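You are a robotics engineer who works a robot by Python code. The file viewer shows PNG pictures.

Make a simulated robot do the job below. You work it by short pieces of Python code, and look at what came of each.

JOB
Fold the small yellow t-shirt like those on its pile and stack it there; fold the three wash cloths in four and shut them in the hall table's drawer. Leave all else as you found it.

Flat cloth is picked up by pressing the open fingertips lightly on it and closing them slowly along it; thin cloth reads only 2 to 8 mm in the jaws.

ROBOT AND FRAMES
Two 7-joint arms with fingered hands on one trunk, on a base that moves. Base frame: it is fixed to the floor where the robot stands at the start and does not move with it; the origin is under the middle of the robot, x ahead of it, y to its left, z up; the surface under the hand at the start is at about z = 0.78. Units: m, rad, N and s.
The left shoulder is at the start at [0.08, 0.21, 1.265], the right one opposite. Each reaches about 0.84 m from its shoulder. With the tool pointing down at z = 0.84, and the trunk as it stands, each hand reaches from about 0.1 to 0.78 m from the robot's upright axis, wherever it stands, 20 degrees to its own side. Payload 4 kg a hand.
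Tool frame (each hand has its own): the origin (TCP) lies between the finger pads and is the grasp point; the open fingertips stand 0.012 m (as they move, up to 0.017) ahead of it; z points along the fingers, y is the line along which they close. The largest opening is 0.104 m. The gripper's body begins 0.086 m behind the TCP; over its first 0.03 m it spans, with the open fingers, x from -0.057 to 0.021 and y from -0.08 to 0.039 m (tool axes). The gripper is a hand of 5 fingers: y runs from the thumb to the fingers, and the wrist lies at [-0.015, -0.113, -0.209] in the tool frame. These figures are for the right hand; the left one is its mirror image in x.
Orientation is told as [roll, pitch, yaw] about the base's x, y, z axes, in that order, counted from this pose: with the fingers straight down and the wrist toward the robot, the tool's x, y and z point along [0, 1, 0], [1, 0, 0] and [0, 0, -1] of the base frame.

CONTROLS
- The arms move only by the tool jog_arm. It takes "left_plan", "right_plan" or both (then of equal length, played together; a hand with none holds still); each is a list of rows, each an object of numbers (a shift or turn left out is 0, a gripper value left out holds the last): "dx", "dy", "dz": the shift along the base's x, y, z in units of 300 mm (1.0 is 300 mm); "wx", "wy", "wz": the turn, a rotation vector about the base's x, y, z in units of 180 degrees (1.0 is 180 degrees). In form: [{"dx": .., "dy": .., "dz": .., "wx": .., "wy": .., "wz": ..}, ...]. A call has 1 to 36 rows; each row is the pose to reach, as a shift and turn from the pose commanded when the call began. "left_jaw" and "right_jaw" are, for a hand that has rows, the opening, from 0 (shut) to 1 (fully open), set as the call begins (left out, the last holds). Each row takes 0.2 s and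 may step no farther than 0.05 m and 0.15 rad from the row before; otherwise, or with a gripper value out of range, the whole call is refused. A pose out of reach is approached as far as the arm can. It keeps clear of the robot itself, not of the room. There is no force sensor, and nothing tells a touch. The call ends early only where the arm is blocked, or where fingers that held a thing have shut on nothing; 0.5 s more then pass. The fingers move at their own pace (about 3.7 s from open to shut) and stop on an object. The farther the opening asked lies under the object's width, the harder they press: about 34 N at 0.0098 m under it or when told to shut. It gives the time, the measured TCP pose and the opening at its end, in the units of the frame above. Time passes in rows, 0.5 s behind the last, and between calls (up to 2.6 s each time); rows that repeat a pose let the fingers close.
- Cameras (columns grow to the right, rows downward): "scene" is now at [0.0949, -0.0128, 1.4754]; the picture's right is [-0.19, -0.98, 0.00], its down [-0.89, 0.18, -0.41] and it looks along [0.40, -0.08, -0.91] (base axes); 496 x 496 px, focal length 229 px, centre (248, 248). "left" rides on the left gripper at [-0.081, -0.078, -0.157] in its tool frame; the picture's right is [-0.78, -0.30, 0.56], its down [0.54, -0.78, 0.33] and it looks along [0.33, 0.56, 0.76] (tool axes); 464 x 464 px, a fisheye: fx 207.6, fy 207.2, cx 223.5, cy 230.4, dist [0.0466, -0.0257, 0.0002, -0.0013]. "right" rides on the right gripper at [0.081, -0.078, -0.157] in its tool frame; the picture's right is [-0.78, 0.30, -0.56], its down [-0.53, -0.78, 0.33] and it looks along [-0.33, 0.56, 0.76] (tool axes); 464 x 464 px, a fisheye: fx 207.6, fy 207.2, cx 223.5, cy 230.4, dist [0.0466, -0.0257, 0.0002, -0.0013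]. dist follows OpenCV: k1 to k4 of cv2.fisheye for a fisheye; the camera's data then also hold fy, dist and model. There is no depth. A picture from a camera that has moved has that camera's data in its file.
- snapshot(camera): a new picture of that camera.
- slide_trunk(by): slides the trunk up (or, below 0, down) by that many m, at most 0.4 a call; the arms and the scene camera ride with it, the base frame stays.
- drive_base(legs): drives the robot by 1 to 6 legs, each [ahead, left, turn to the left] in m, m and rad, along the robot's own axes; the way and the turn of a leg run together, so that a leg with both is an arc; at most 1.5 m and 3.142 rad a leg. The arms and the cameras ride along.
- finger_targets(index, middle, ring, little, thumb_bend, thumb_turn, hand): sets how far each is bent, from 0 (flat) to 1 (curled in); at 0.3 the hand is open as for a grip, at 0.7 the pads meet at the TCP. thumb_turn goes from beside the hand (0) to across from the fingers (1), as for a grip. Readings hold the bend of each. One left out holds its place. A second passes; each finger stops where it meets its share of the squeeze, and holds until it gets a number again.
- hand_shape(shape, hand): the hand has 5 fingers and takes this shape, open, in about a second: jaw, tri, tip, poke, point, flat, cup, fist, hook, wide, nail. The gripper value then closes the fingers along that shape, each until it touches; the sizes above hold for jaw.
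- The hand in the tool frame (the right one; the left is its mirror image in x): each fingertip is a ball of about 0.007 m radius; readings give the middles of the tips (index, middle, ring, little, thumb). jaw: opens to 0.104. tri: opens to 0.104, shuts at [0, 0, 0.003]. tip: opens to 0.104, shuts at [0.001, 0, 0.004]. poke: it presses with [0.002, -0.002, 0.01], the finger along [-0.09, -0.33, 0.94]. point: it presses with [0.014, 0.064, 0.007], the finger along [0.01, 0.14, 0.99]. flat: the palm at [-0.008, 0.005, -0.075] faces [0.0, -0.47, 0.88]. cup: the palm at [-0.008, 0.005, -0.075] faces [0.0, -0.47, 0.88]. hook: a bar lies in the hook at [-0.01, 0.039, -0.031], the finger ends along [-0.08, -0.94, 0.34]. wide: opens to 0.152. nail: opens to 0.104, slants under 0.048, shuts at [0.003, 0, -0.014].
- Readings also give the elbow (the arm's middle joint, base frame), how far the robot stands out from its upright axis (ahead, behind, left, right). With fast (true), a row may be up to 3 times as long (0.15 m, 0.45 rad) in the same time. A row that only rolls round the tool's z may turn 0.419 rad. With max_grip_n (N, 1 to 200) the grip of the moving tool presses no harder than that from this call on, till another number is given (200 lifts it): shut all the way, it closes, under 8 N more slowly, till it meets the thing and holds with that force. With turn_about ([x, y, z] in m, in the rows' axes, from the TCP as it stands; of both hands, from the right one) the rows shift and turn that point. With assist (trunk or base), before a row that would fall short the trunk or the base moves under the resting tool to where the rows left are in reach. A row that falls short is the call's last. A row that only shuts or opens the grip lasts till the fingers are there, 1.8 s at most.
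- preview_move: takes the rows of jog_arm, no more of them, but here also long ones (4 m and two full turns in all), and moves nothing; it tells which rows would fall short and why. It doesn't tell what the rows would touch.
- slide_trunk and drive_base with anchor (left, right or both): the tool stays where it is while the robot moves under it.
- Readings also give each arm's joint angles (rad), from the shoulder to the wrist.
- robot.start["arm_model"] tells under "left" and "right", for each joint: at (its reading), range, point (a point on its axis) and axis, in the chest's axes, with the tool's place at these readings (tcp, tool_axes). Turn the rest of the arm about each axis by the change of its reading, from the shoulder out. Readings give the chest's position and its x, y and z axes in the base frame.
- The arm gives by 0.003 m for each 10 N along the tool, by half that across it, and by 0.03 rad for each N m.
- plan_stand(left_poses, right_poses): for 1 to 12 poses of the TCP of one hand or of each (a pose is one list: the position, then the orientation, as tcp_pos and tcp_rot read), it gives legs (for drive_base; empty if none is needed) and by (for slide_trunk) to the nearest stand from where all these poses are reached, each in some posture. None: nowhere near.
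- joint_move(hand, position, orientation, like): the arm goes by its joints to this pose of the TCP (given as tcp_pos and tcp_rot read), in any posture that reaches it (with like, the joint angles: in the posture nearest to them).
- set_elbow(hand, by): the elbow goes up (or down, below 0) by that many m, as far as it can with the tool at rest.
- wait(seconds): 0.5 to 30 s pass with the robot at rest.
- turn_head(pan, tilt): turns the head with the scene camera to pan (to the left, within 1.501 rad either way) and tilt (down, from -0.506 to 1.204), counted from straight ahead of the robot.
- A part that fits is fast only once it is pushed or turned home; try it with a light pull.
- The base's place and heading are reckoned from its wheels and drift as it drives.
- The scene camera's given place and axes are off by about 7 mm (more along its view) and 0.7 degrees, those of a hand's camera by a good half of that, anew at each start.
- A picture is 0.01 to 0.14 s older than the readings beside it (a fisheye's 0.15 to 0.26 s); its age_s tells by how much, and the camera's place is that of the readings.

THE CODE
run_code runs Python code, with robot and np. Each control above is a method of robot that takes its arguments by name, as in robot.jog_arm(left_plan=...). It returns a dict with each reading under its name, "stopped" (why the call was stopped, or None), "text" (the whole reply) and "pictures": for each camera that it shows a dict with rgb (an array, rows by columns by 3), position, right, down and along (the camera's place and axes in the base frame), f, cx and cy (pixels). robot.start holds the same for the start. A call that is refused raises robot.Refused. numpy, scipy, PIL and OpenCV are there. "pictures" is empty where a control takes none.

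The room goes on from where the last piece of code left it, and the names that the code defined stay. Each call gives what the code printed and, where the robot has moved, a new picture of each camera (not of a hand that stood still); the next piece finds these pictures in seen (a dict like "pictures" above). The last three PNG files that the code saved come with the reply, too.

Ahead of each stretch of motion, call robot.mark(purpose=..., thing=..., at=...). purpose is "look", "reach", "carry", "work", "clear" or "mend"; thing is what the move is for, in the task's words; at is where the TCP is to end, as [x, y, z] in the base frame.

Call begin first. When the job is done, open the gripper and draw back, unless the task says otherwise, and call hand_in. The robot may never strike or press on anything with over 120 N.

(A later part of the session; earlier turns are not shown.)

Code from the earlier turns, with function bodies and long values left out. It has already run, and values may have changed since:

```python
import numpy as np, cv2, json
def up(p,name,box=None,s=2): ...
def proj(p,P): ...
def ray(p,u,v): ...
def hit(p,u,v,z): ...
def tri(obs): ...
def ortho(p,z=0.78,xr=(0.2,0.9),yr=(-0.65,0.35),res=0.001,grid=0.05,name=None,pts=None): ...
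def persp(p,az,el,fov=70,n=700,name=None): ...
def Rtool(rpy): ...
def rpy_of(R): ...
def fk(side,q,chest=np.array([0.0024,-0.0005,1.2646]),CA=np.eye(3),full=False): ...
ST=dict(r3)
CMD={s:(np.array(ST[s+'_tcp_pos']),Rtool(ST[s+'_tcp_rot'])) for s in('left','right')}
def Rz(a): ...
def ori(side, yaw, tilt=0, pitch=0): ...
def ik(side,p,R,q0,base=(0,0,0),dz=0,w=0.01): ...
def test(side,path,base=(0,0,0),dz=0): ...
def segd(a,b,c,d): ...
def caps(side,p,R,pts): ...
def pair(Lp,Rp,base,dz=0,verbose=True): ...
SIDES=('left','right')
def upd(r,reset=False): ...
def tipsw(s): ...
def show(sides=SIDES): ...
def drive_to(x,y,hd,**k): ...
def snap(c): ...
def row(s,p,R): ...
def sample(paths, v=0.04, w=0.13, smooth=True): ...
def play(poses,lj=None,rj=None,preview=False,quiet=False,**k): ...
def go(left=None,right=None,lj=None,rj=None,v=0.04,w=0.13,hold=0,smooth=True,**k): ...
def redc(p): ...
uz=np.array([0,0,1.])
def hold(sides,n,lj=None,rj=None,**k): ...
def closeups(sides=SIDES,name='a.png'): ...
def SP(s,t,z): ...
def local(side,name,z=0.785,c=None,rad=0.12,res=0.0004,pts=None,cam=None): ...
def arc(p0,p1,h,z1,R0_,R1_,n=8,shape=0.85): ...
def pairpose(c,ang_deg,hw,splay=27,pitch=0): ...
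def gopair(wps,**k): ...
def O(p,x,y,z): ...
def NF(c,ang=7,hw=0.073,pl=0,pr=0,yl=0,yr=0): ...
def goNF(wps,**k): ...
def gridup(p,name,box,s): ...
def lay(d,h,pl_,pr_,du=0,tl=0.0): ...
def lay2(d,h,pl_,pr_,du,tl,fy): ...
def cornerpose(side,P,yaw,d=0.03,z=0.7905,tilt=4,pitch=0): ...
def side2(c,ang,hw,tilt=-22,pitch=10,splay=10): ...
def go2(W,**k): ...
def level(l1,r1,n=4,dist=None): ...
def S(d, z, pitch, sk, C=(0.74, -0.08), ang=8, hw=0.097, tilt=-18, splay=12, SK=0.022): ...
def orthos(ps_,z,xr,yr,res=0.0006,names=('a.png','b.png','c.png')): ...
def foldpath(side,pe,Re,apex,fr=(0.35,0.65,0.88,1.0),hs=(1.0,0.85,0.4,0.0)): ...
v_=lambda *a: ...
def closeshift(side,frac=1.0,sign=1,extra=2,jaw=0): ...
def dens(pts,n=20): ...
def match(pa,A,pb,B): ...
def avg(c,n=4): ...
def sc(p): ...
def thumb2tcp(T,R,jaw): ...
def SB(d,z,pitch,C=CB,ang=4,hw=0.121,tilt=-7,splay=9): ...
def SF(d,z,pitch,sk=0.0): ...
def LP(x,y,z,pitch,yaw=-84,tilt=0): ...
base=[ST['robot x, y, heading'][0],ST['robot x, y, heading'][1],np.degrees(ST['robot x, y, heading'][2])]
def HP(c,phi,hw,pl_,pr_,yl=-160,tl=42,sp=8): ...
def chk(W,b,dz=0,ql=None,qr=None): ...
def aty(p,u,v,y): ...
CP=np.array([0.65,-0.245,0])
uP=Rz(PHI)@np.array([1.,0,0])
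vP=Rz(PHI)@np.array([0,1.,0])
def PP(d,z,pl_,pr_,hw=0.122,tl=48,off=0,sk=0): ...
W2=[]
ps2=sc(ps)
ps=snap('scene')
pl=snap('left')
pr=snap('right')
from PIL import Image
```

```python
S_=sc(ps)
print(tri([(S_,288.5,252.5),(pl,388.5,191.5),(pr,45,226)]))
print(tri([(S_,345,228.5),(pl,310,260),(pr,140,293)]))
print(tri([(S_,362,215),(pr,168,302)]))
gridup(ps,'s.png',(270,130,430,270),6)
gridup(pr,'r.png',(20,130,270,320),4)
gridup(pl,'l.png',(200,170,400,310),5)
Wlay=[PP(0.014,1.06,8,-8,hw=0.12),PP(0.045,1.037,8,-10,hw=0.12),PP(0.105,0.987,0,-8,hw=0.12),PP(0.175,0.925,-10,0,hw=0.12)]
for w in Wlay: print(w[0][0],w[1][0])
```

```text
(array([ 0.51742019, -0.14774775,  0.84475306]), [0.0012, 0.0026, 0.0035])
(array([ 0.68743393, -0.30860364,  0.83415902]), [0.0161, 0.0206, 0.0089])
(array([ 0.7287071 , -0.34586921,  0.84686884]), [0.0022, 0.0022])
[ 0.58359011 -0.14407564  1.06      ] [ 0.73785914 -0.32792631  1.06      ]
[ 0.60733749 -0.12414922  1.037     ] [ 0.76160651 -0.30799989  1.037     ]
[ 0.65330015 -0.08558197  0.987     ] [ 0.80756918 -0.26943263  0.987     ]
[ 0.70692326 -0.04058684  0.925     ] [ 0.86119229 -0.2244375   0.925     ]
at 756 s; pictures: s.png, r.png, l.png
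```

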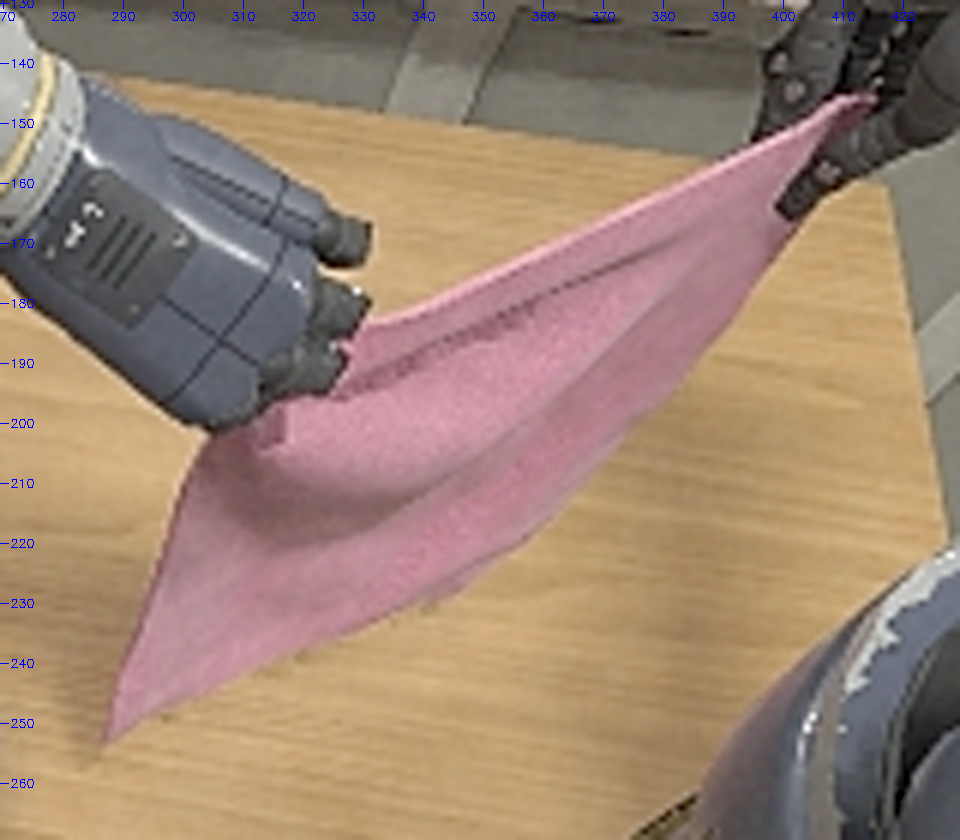

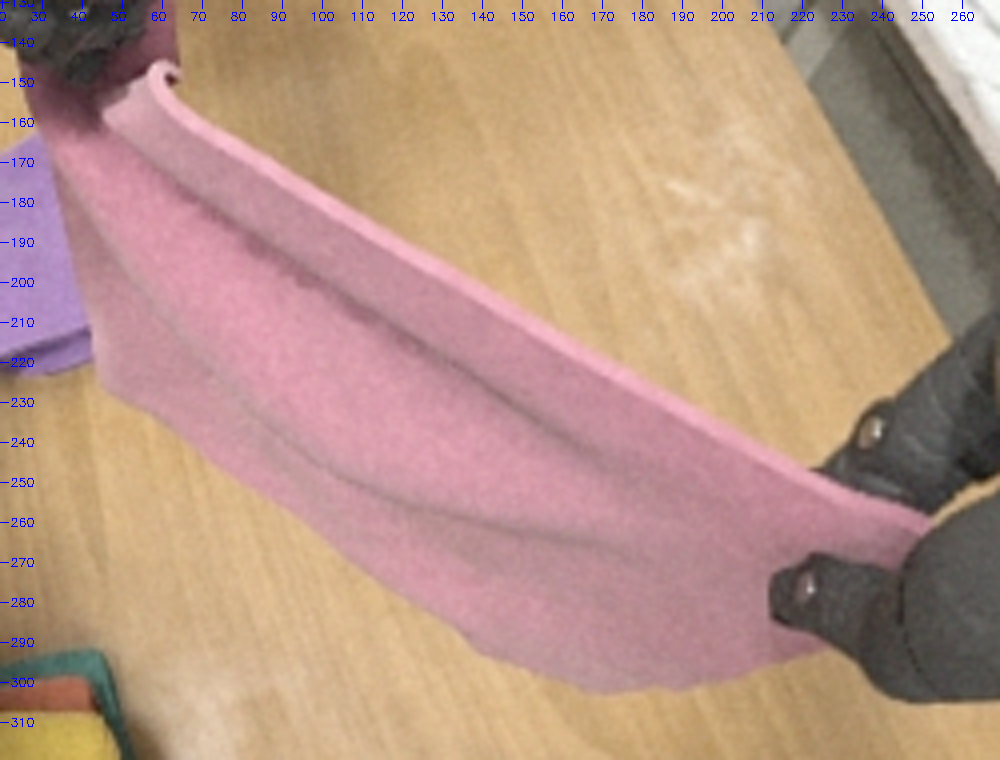

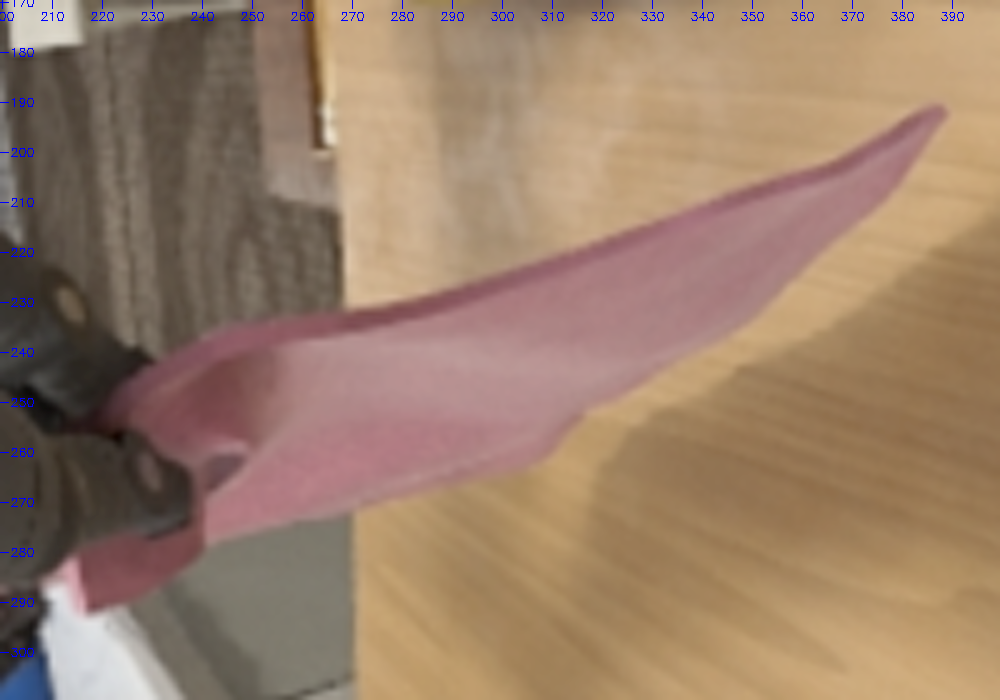

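```python
for z in (0.81,0.82,0.83,0.84,0.86):
    q=hit(pl,309,261,z); print(z,q,'d',(q[:2]-CP[:2])@uP[:2],'v',(q[:2]-CP[:2])@vP[:2],proj(S_,q),proj(pr,q))
for z in (0.82,0.83,0.84,0.86):
    q=hit(pl,316,252,z); print(z,q,'d',(q[:2]-CP[:2])@uP[:2],'v',(q[:2]-CP[:2])@vP[:2],proj(S_,q),proj(pr,q))
q=np.array([0.5174,-0.1477,0.8447]);print('LL d',(q[:2]-CP[:2])@uP[:2],'v',(q[:2]-CP[:2])@vP[:2])
```

```text
0.81 [ 0.73791731 -0.34803364  0.81      ] d 0.0011198173567043056 v -0.13544050758054146 [358.71330523 219.64495634] [168.64689404 302.16261027]
0.82 [ 0.72963328 -0.33701702  0.82      ] d 0.0018552331434820053 v -0.1216764128904992 [356.4238792  219.06306118] [164.39793003 297.81321089]
0.83 [ 0.72134925 -0.32600039  0.83      ] d 0.002590648930259729 v -0.10791231820045674 [354.07046463 218.46490228] [159.96262234 293.20555294]
0.84 [ 0.71306522 -0.31498377  0.84      ] d 0.003326064717037417 v -0.09414822351041433 [351.65034082 217.84978813] [155.33653277 288.32453874]
0.86 [ 0.69649717 -0.29295052  0.86      ] d 0.0047968962905928 v -0.06662003413032949 [346.59828899 216.56572633] [145.50084741 277.68256798]
0.82 [ 0.69533484 -0.3164111   0.82      ] d -0.011173668637895266 v -0.0838447528931283 [349.02245243 225.45351576] [145.69351928 292.51075267]
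0.83 [ 0.68815366 -0.30605705  0.83      ] d -0.010019317102520194 v -0.07129711029303344 [346.77439677 224.72578201] [141.42767724 287.76738944]
0.84 [ 0.68097247 -0.29570299  0.84      ] d -0.008864965567145196 v -0.05874946769293868 [344.46392455 223.97784296] [137.00441066 282.76329516]
0.86 [ 0.6666101  -0.27499488  0.86      ] d -0.006556262496395091 v -0.03365418249274902 [339.64503562 222.41788688] [127.6882183 271.9250724]
LL d -0.03903425873507626 v 0.15976976135991172
at 756 s; pictures: none, as the robot has not moved
```

```python
def PZ(d,z,a,b,dzl=0,**k):
    l,r=PP(d,z,a,b,**k); return (l[0]+uz*dzl,l[1]),r
Wlay=[PZ(0.014,1.058,8,-8,-0.008,hw=0.12),PZ(0.05,1.036,8,-10,-0.013,hw=0.12),PZ(0.108,0.987,0,-8,-0.013,hw=0.12),PZ(0.175,0.925,-10,0,-0.008,hw=0.12,sk=-0.008)]
r=go2(Wlay,preview=True)
robot.mark(purpose='work',thing='pink wash cloth',at=[float(x) for x in Wlay[-1][1][0]])
r=go2(Wlay,v=0.025)
ps=snap('scene'); pl=snap('left'); pr=snap('right')
up(ps,'s.png',(200,80,496,330),3)
ortho(sc(ps),0.785,(0.45,1.0),(-0.5,0.1),0.0007,0.05,'o.png')
up(pr,'r.png')
```

```text
7 rows: every row is in reach
left fingertips at the last pose, as now bent (base frame): [[0.7, -0.048, 0.907], [0.713, -0.05, 0.923], [0.718, -0.052, 0.938], [0.718, -0.057, 0.957], [0.705, -0.042, 0.915]]
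right fingertips at the last pose, as now bent (base frame): [[0.862, -0.212, 0.921], [0.876, -0.224, 0.919], [0.885, -0.24, 0.922], [0.898, -0.249, 0.932], [0.861, -0.225, 0.922]]
t 758.2 stopped None base [0.1065, -0.1587, 0.629] chest z 1.265
  left [ 0.7045 -0.0429  0.9169] dev mm [ 0.6  0.3 -0.1] rot dev [-0.006  0.008 -0.006] open 0.0 tip bottom z [0.9005 0.9153 0.9295 0.9497 0.9076] elb [0.32 0.12 1.15]
  right [ 0.8648 -0.2206  0.9247] dev mm [ 0.5  1.3 -0.3] rot dev [-0.     0.006  0.   ] open 0.0 tip bottom z [0.914  0.9112 0.9144 0.9236 0.9145] elb [ 0.52 -0.38  1.09]
at 759 s; pictures: scene, right, left, s.png, o.png, r.png
```

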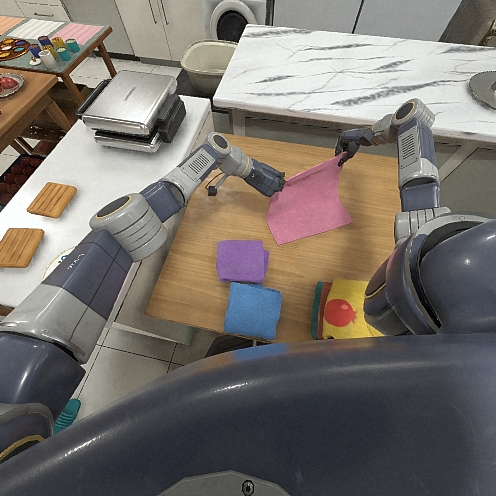

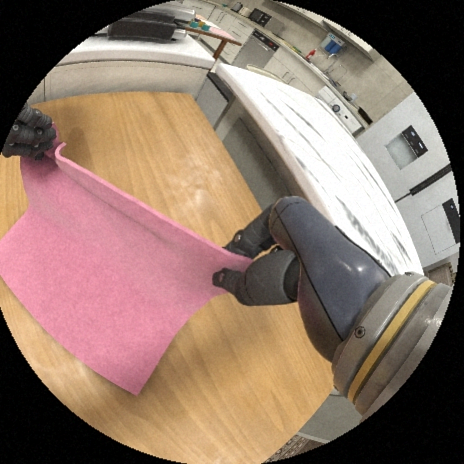

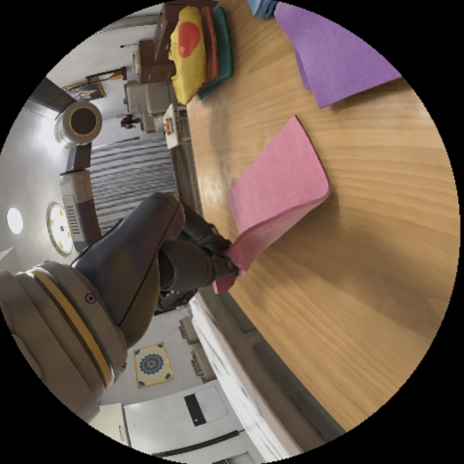

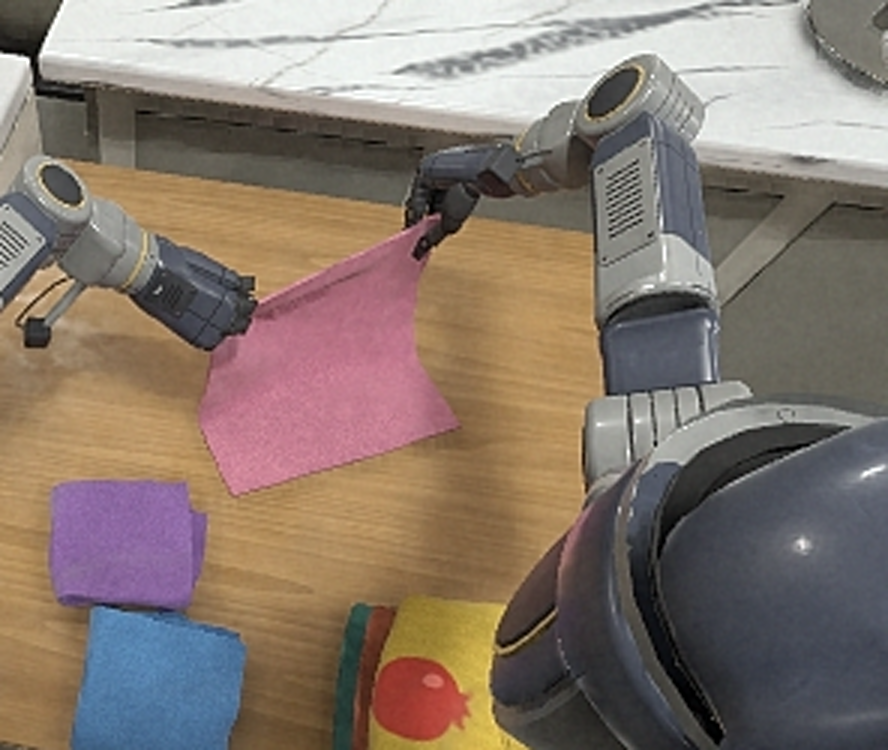

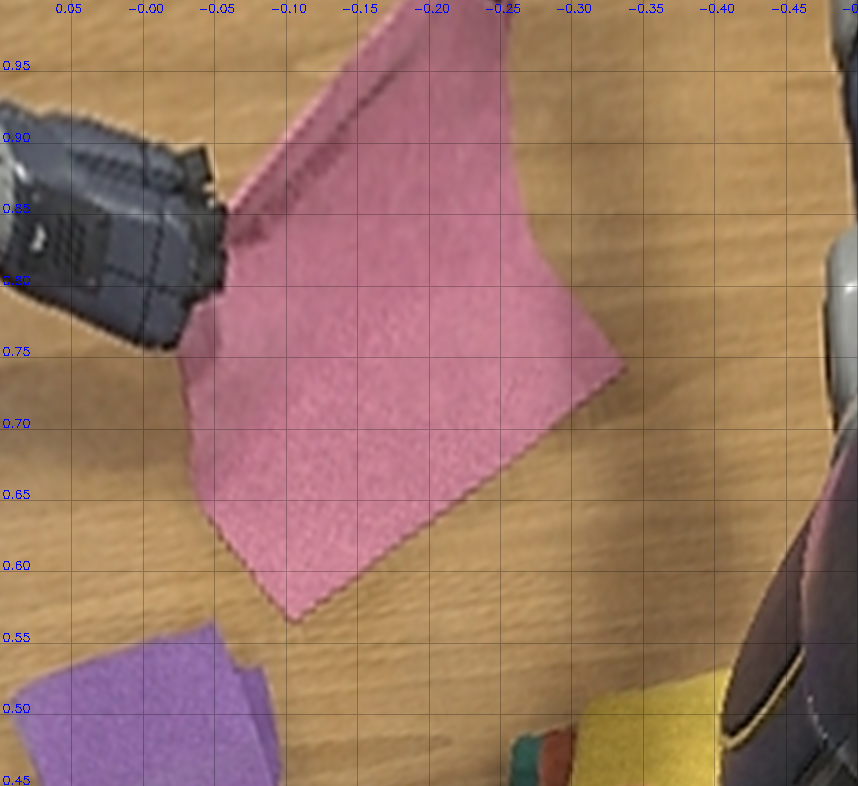

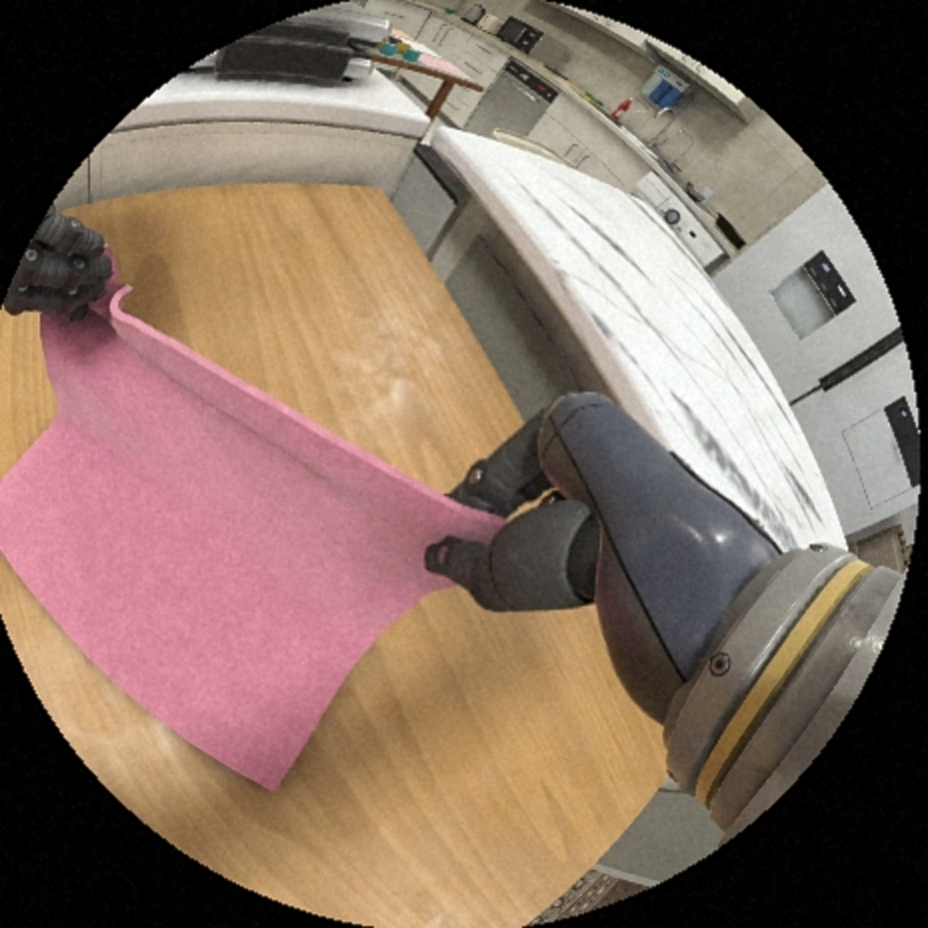

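```python
S_=sc(ps)
def dv(q): return np.round([(q[:2]-CP[:2])@uP[:2],(q[:2]-CP[:2])@vP[:2],q[2]],4)
A,e=tri([(S_,278,244.7),(pl,295,116)]); print(A,e,dv(A),dv(hit(pl,295,116,0.786)))
B,e=tri([(S_,353,222.3),(pr,136.5,395.5)]); print(B,e,dv(B),dv(hit(pr,136.5,395.5,0.786)))
for s in SIDES: print(s,dv(np.array(ST[s+'_tcp_pos'])),[dv(t) for t in tipsw(s)])
gridup(pl,'l.png',(190,90,350,310),5)
gridup(pr,'r.png',(0,100,120,220),8)
gridup(ps,'s.png',(250,130,370,260),7)
```

```text
[ 0.57181929 -0.1079188   0.77956662] [0.0025, 0.0025] [0.0282 0.1553 0.7796] [0.0331 0.1576 0.786 ]
[ 0.74917598 -0.34557808  0.77577341] [0.0047, 0.0047] [ 0.0113 -0.1408  0.7758] [ 0.0111 -0.1423  0.786 ]
left [0.1717 0.1198 0.9169] [array([0.1655, 0.1174, 0.9075]), array([0.1741, 0.1078, 0.9223]), array([0.177 , 0.1024, 0.9365]), array([0.1739, 0.0999, 0.9567]), array([0.173 , 0.1186, 0.9146])]
right [ 0.1802 -0.1194  0.9247] [array([ 0.1831, -0.1115,  0.921 ]), array([ 0.1872, -0.1284,  0.9182]), array([ 0.1839, -0.1472,  0.9214]), array([ 0.1884, -0.1632,  0.9306]), array([ 0.1752, -0.1201,  0.9215])]
at 759 s; pictures: l.png, r.png, s.png
```

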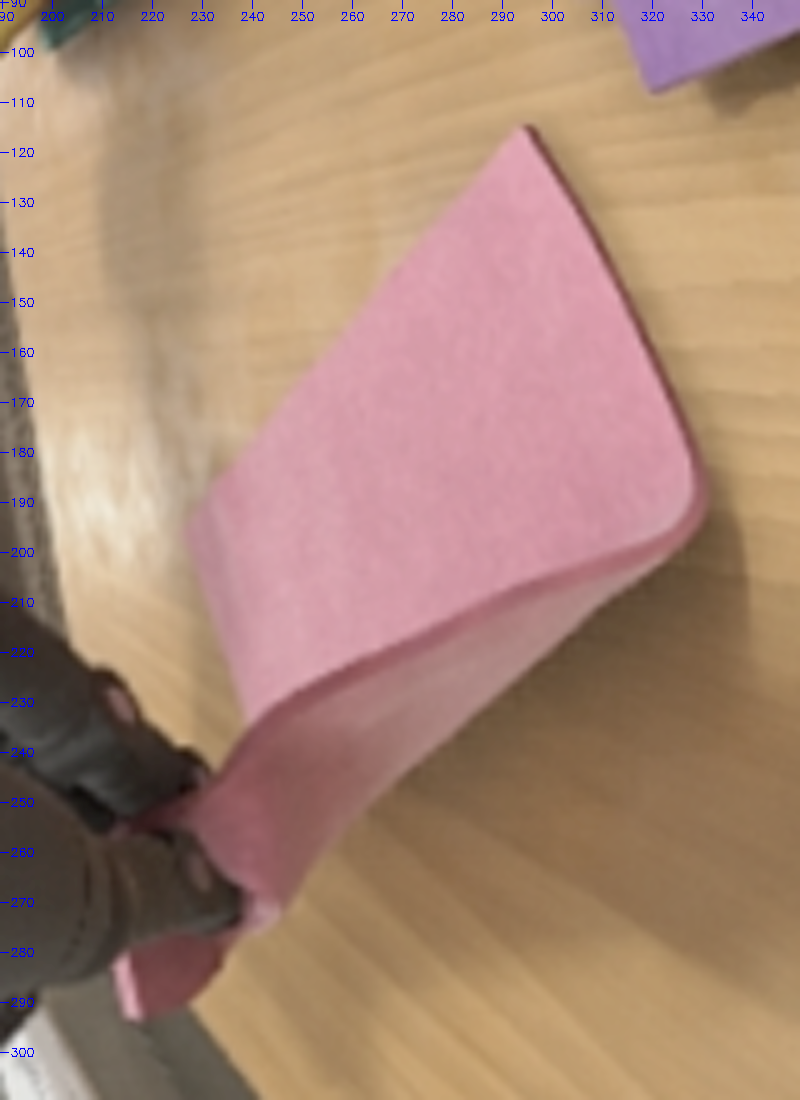

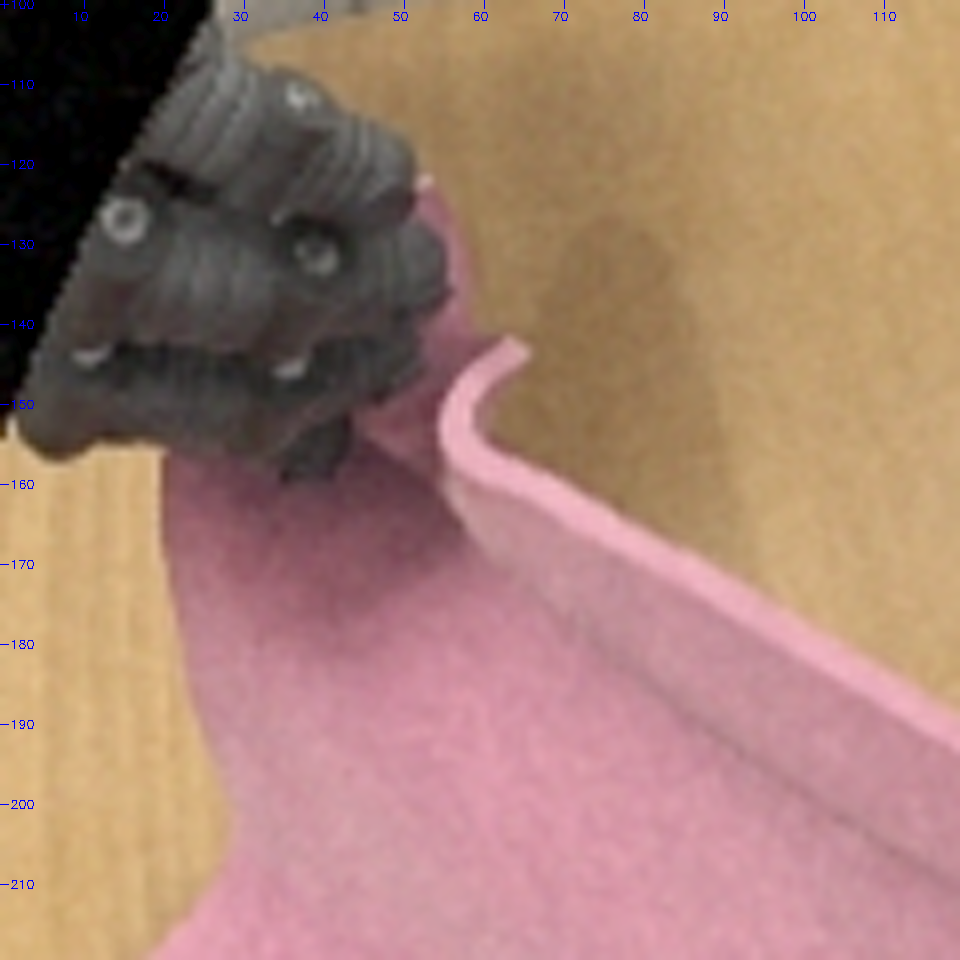

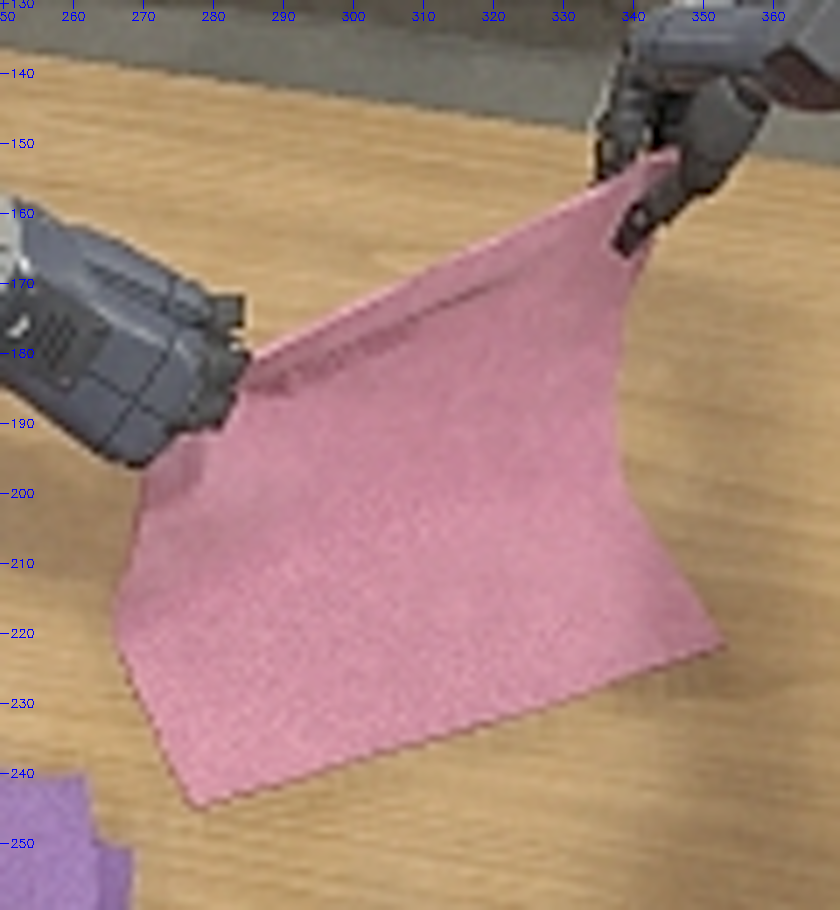

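```python
for a in [(217,294),(213,281),(235,283),(245,272)]:
    for b in [(53,122),(65,143),(56,152)]:
        X,e=tri([(pl,*a),(pr,*b)]); print(a,b,dv(X),e,np.round(np.linalg.norm(X-ST['left_tcp_pos']),3))
# left side edge
edgeL=[(295,116),(310,141),(324,170),(330,190),(322,200),(300,206),(270,219),(243,231),(233,243),(222,252)]
cur=[(278,244.7),(272,233),(266.5,222),(266,216),(268,208),(270,198)]
```

```text
(217, 294) (53, 122) [0.1909 0.118  0.9313] [0.0022, 0.0022] 0.024
(217, 294) (65, 143) [0.1907 0.0879 0.9232] [0.0067, 0.0067] 0.038
(217, 294) (56, 152) [0.1844 0.0892 0.921 ] [0.0133, 0.0133] 0.033
(213, 281) (53, 122) [0.1835 0.1132 0.9327] [0.0035, 0.0035] 0.021
(213, 281) (65, 143) [0.1823 0.0832 0.9249] [0.0001, 0.0001] 0.039
(213, 281) (56, 152) [0.1763 0.0843 0.9226] [0.0065, 0.0065] 0.036
(235, 283) (53, 122) [0.1913 0.1299 0.9183] [0.0041, 0.0041] 0.022
(235, 283) (65, 143) [0.1913 0.0995 0.9072] [0.0004, 0.0004] 0.03
(235, 283) (56, 152) [0.1846 0.1007 0.9047] [0.0068, 0.0068] 0.026
(245, 272) (53, 122) [0.1895 0.1368 0.911 ] [0.0095, 0.0095] 0.025
(245, 272) (65, 143) [0.1892 0.1062 0.898 ] [0.0066, 0.0066] 0.029
(245, 272) (56, 152) [0.1824 0.1073 0.8952] [0.0009, 0.0009] 0.027
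at 759 s; pictures: none, as the robot has not moved
```

```python
def trace(pa,A,pb,B):
    B=dens(B); out=[]
    for r_ in A:
        res=[(tri([(pa,*r_),(pb,*l_)])) for l_ in B]
        k=int(np.argmin([x[1][0] for x in res])); out.append(res[k][0]); print(r_,B[k].round(1),dv(res[k][0]),res[k][1])
    out=np.array(out); print('len',np.linalg.norm(np.diff(out,axis=0),axis=1).sum()); return out
o=trace(pl,edgeL[3:],pr,[(0,238),(15,222),(27,210),(28,203),(24,190),(21,170),(21,158)])
for a in edgeL[:5]: print(a,dv(hit(pl,*a,0.785)))
edgeR=[(136.5,395.5),(150,375),(163,352),(175,335),(188,318),(203,303),(215,296),(228,292)]
o=trace(pr,edgeR,S_,[(353,222.3),(346,211),(339,200),(337.5,192),(337.5,183),(339,173),(343,163)])
```

```text
(330, 190) [ 25.5 194.8] [0.1352 0.1641 0.7995] [0.0, 0.0]
(322, 200) [ 22.1 177.4] [0.1446 0.1733 0.8268] [0.0001, 0.0001]
(300, 206) [ 21.9 176.3] [0.1422 0.16   0.8432] [0.0, 0.0]
(270, 219) [ 21.  166.2] [0.1442 0.149  0.872 ] [0.0001, 0.0001]
(243, 231) [ 21. 158.] [0.1456 0.1369 0.8955] [0.0005, 0.0005]
(233, 243) [ 21. 158.] [0.1479 0.1277 0.9042] [0.005, 0.005]
(222, 252) [ 21. 158.] [0.1489 0.1183 0.9135] [0.0083, 0.0083]
len 0.13506420895801693
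(295, 116) [0.0324 0.1568 0.785 ]
(310, 141) [0.0713 0.1576 0.785 ]
(324, 170) [0.1095 0.1564 0.785 ]
(330, 190) [0.1324 0.1521 0.785 ]
(322, 200) [0.1377 0.1345 0.785 ]
(136.5, 395.5) [353.  222.3] [ 0.0113 -0.1408  0.7758] [0.0047, 0.0047]
(150, 375) [350.1 217.5] [ 0.0436 -0.1515  0.7566] [0.0003, 0.0003]
(163, 352) [344.2 208.1] [ 0.0863 -0.1495  0.7631] [0.0003, 0.0003]
(175, 335) [340.1 201.7] [ 0.1192 -0.1529  0.7612] [0.0001, 0.0001]
(188, 318) [337.6 192.4] [ 0.1499 -0.1519  0.7823] [0.0002, 0.0002]
(203, 303) [337.7 181.4] [ 0.1713 -0.1495  0.8219] [0.0001, 0.0001]
(215, 296) [338.6 175.6] [ 0.184  -0.1549  0.8373] [0.0002, 0.0002]
(228, 292) [339. 173.] [ 0.2046 -0.1743  0.8242] [0.0001, 0.0001]
len 0.24955561224585734
at 759 s; pictures: none, as the robot has not moved
```

```python
T=np.array(ST['right_tcp_pos'])
for h in (-0.01,0,0.02,0.03,0.04,0.05): print(h,proj(S_,T+h*uz).round(1))
print(proj(S_,tipsw('right')[4]))
for v_0 in (-0.12,-0.14,-0.15):
  for h in (0.02,0.03,0.04): print(v_0,h,proj(S_,CP+0.182*uP+v_0*vP+(0.9247+h)*uz).round(1))
top=[(60,157),(100,181),(150,208),(200,238),(225,249),(250,259)]
o=trace(pr,top,S_,[(284,181),(300,173.5),(320,163.5),(335,156),(346,151)])
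```

```text
-0.01 [338.2 162.5]
0 [339.2 160.2]
0.02 [341.4 155.4]
0.03 [342.5 152.9]
0.04 [343.7 150.3]
0.05 [344.9 147.6]
[339.88648532 161.91451438]
-0.12 0.02 [341.3 155. ]
-0.12 0.03 [342.4 152.4]
-0.12 0.04 [343.6 149.9]
-0.14 0.02 [346.6 153.4]
-0.14 0.03 [347.7 150.9]
-0.14 0.04 [348.9 148.3]
-0.15 0.02 [349.2 152.6]
-0.15 0.03 [350.4 150.1]
-0.15 0.04 [351.6 147.5]
(60, 157) [291.6 177.4] [0.1647 0.0664 0.9304] [0.0001, 0.0001]
(100, 181) [307.4 169.8] [0.1679 0.0109 0.9397] [0.0001, 0.0001]
(150, 208) [320.  163.5] [ 0.1754 -0.0379  0.9424] [0.0, 0.0]
(200, 238) [336.7 155.2] [ 0.1645 -0.0823  0.9701] [0.0, 0.0]
(225, 249) [339.1 154.2] [ 0.1783 -0.1048  0.9558] [0.0, 0.0]
(250, 259) [340.8 153.4] [ 0.2055 -0.1406  0.9256] [0.0001, 0.0001]
len 0.24335733392132322
at 759 s; pictures: none, as the robot has not moved
```

```python
Wf=[PZ(0.165,0.905,-14,8,-0.004,hw=0.1205,sk=0.004,off=-0.002),PZ(0.122,0.88,-18,17,-0.002,hw=0.121,sk=0.014,off=-0.005),PZ(0.08,0.845,-20,22,0,hw=0.121,sk=0.02,off=-0.007),PZ(0.06,0.814,-20,22,0.002,hw=0.121,sk=0.023,off=-0.007)]
r=go2(Wf,preview=True)
robot.mark(purpose='work',thing='pink wash cloth',at=[float(x) for x in Wf[-1][1][0]])
r=go2(Wf,v=0.022)
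ps=snap('scene'); pl=snap('left'); pr=snap('right')
up(ps,'s.png',(200,120,440,300),4)
up(pl,'l.png')
up(pr,'r.png')
```

```text
5 rows: every row is in reach
left fingertips at the last pose, as now bent (base frame): [[0.629, -0.116, 0.806], [0.641, -0.118, 0.822], [0.646, -0.121, 0.837], [0.645, -0.127, 0.856], [0.633, -0.11, 0.814]]
right fingertips at the last pose, as now bent (base frame): [[0.768, -0.302, 0.812], [0.782, -0.313, 0.811], [0.79, -0.33, 0.811], [0.801, -0.343, 0.821], [0.767, -0.314, 0.81]]
t 760.7 stopped None base [0.1065, -0.1587, 0.629] chest z 1.2653
  left [ 0.6307 -0.1112  0.8169] dev mm [-0.8  0.5  0.9] rot dev [-0.    -0.    -0.005] open 0.0 tip bottom z [0.7984 0.8153 0.8295 0.8491 0.8077] elb [0.27 0.16 1.09]
  right [ 0.7689 -0.3097  0.8135] dev mm [-0.5  2.2 -0.5] rot dev [0.    0.002 0.003] open 0.0 tip bottom z [0.8049 0.8025 0.8032 0.8125 0.8016] elb [ 0.38 -0.38  1.  ]
at 761 s; pictures: scene, right, left, s.png, l.png, r.png
```

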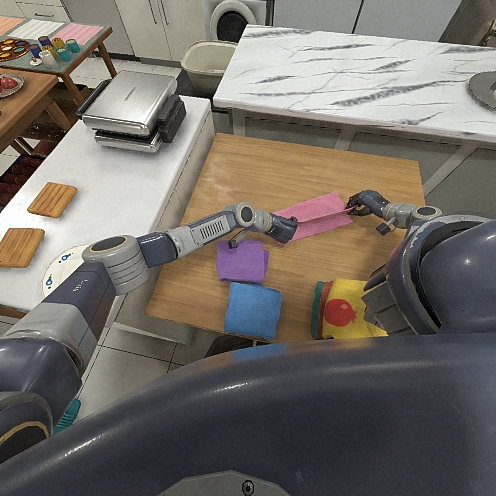

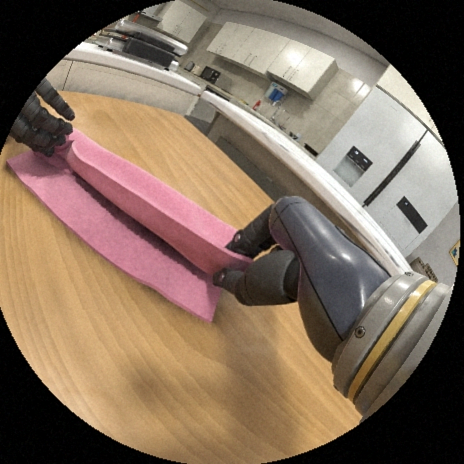

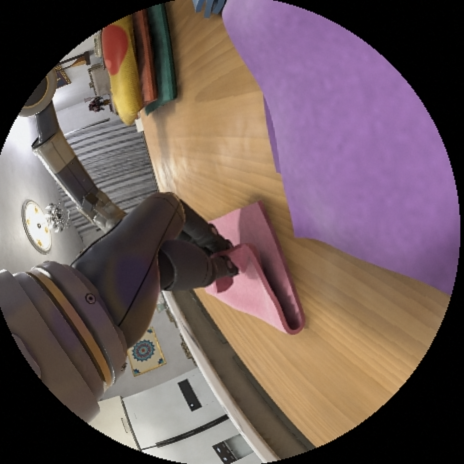

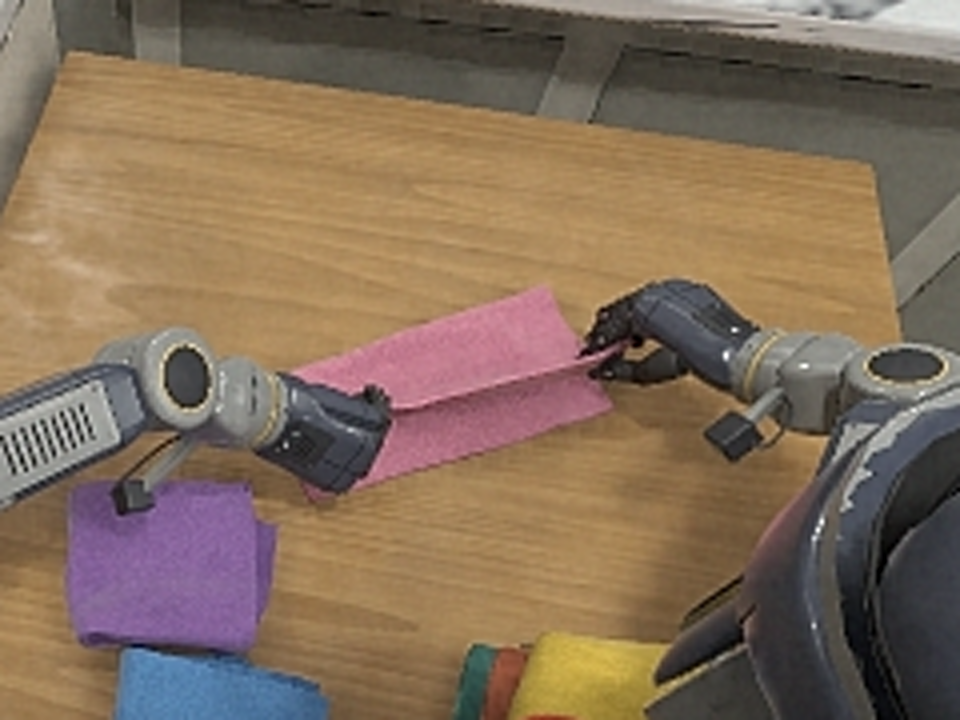

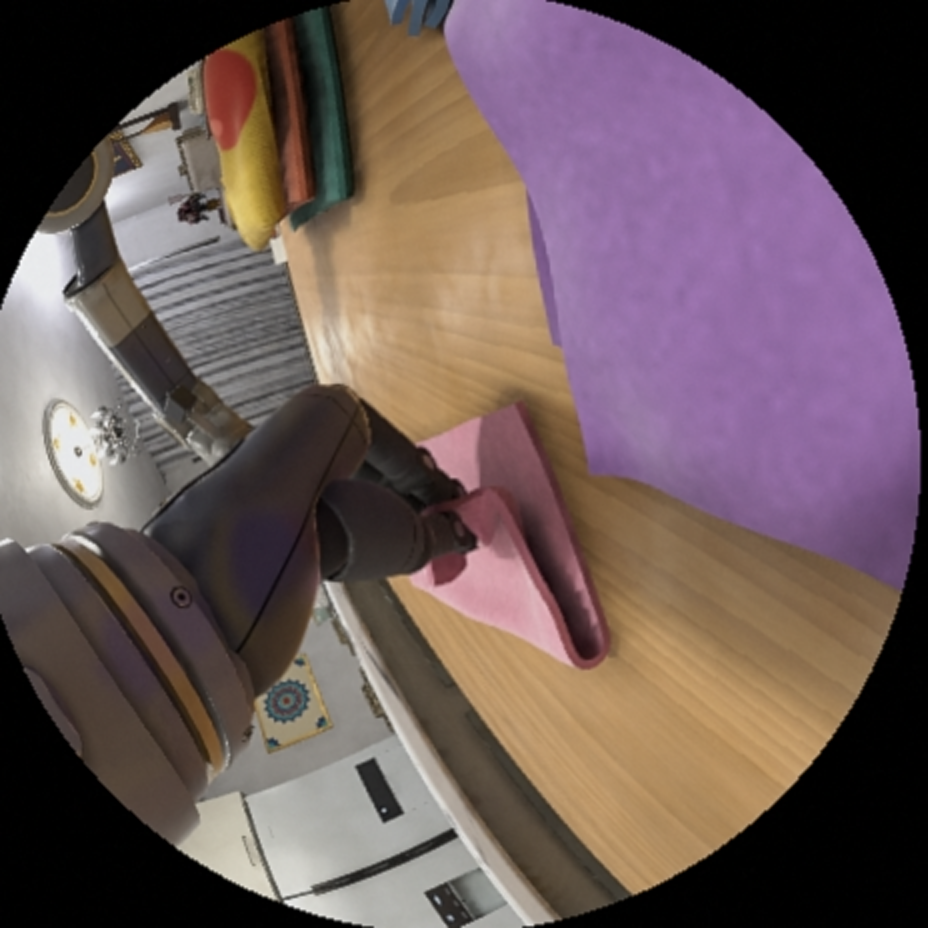

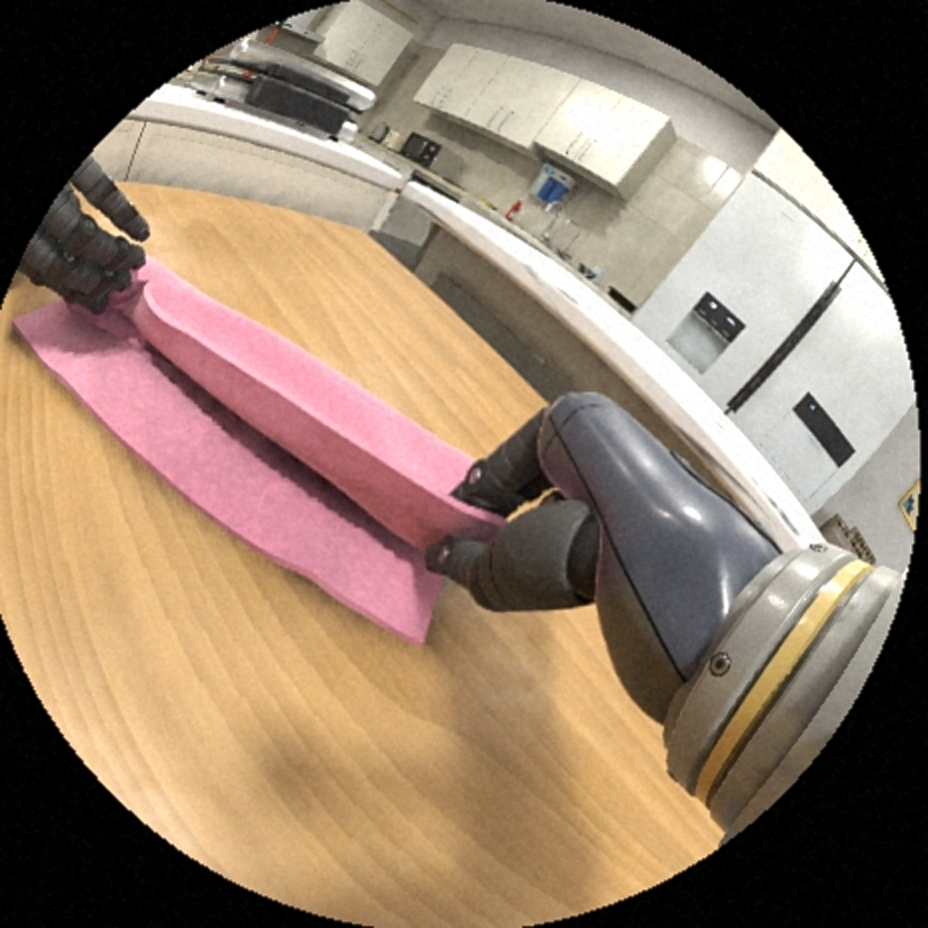

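```python
S_=sc(ps)
print('L free',dv(hit(pl,260,202,0.785)),dv(hit(S_,278,245,0.785)))
print('L fold',dv(hit(pl,296,333,0.789)),dv(hit(pl,304,325,0.782)))
print('R free',dv(hit(pr,211,321,0.785)),dv(hit(S_,353,222,0.785)))
print('R fold',dv(hit(S_,336.7,192,0.793)),' mid',dv(hit(S_,300,203,0.793)),dv(hit(S_,276,212,0.793)))
print('cam l',pl['position'])
top=[(75,150),(90,164),(120,185),(150,205),(180,224),(225,249)]
o=trace(pr,top,S_,[(297,222.5),(310,220),(330,215),(345,210.5),(356,206)])
```

```text
L free [0.0299 0.1609 0.785 ] [0.0233 0.16   0.785 ]
L fold [0.1544 0.1446 0.789 ] [0.1476 0.1514 0.782 ]
R free [ 0.0109 -0.1409  0.785 ] [ 0.0104 -0.1301  0.785 ]
R fold [ 0.1465 -0.1416  0.793 ]  mid [0.1506 0.0129 0.793 ] [0.1458 0.1129 0.793 ]
cam l [0.4885 0.0065 0.8736]
(75, 150) [303.8 221.2] [0.0548 0.0557 0.83  ] [0.0001, 0.0001]
(90, 164) [311.1 219.7] [0.0516 0.0298 0.8289] [0.0001, 0.0001]
(120, 185) [322.6 216.8] [ 0.0463 -0.0108  0.8322] [0.0002, 0.0002]
(150, 205) [332.4 214.3] [ 0.0413 -0.0442  0.8361] [0.0001, 0.0001]
(180, 224) [340.3 211.9] [ 0.0391 -0.073   0.8382] [0.0002, 0.0002]
(225, 249) [351.4 207.9] [ 0.0371 -0.1131  0.8431] [0.0003, 0.0003]
len 0.17064014827260715
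at 761 s; pictures: none, as the robot has not moved
```

```python
Lp,LR=CMD['left']; Rp,RR=CMD['right']
C2=CP+0.085*uP+0.005*vP; print(C2)
Lw=[(Lp+0.018*vP+0.016*uz,LR),(Lp+0.04*vP+0.05*uz,LR),(Lp+0.035*vP+0.11*uz,ori('left',-100,32,-12)),(v_(*(C2+0.06*vP)[:2],0.95),ori('left',-65,10,-3))]
Rw=[(Rp-0.014*vP+0.016*uz,RR),(Rp-0.035*vP+0.05*uz,RR),(Rp-0.06*vP+0.11*uz,ori('right',45,-5,15)),(Rp-0.09*vP-0.05*uP+0.19*uz,ori('right',40,0,8))]
r=go(left=Lw,right=Rw,preview=True)
robot.mark(purpose='clear',thing='pink wash cloth',at=[float(x) for x in Lw[-1][0]])
hold(SIDES,2,0.48,0.48,quiet=True)
r=go(left=Lw,right=Rw,v=0.03)
ps=snap('scene'); pl=snap('left'); pr=snap('right')
up(ps,'s.png',(200,120,440,300),4)
ortho(pl,0.792,(0.5,0.95),(-0.42,0.05),0.0005,0.05,'l.png')
ortho(pr,0.792,(0.5,0.95),(-0.42,0.05),0.0005,0.05,'r.png')
```

```text
[ 0.71189984 -0.18653283  0.        ]
11 rows: every row is in reach
left fingertips at the last pose, as now bent (base frame): [[0.671, -0.149, 0.943], [0.685, -0.136, 0.948], [0.697, -0.129, 0.955], [0.71, -0.125, 0.97], [0.672, -0.139, 0.948]]
right fingertips at the last pose, as now bent (base frame): [[0.789, -0.403, 1.0], [0.801, -0.416, 1.0], [0.807, -0.434, 1.004], [0.817, -0.445, 1.017], [0.786, -0.416, 1.001]]
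t 765.5 stopped None base [0.1064, -0.1587, 0.629] chest z 1.2651
  left [ 0.6729 -0.14    0.95  ] dev mm [-0.4  0.6  0. ] rot dev [-0.002  0.005 -0.   ] open 0.0504 tip bottom z [0.9367 0.9403 0.9463 0.9606 0.9414] elb [0.34 0.08 1.21]
  right [ 0.7891 -0.4128  1.0039] dev mm [ 0.1  0.2 -0.1] rot dev [ 0.003 -0.004 -0.   ] open 0.0504 tip bottom z [0.9977 0.9973 1.0004 1.0137 0.9892] elb [ 0.42 -0.46  1.06]
at 766 s; pictures: scene, right, left, s.png, l.png, r.png
```

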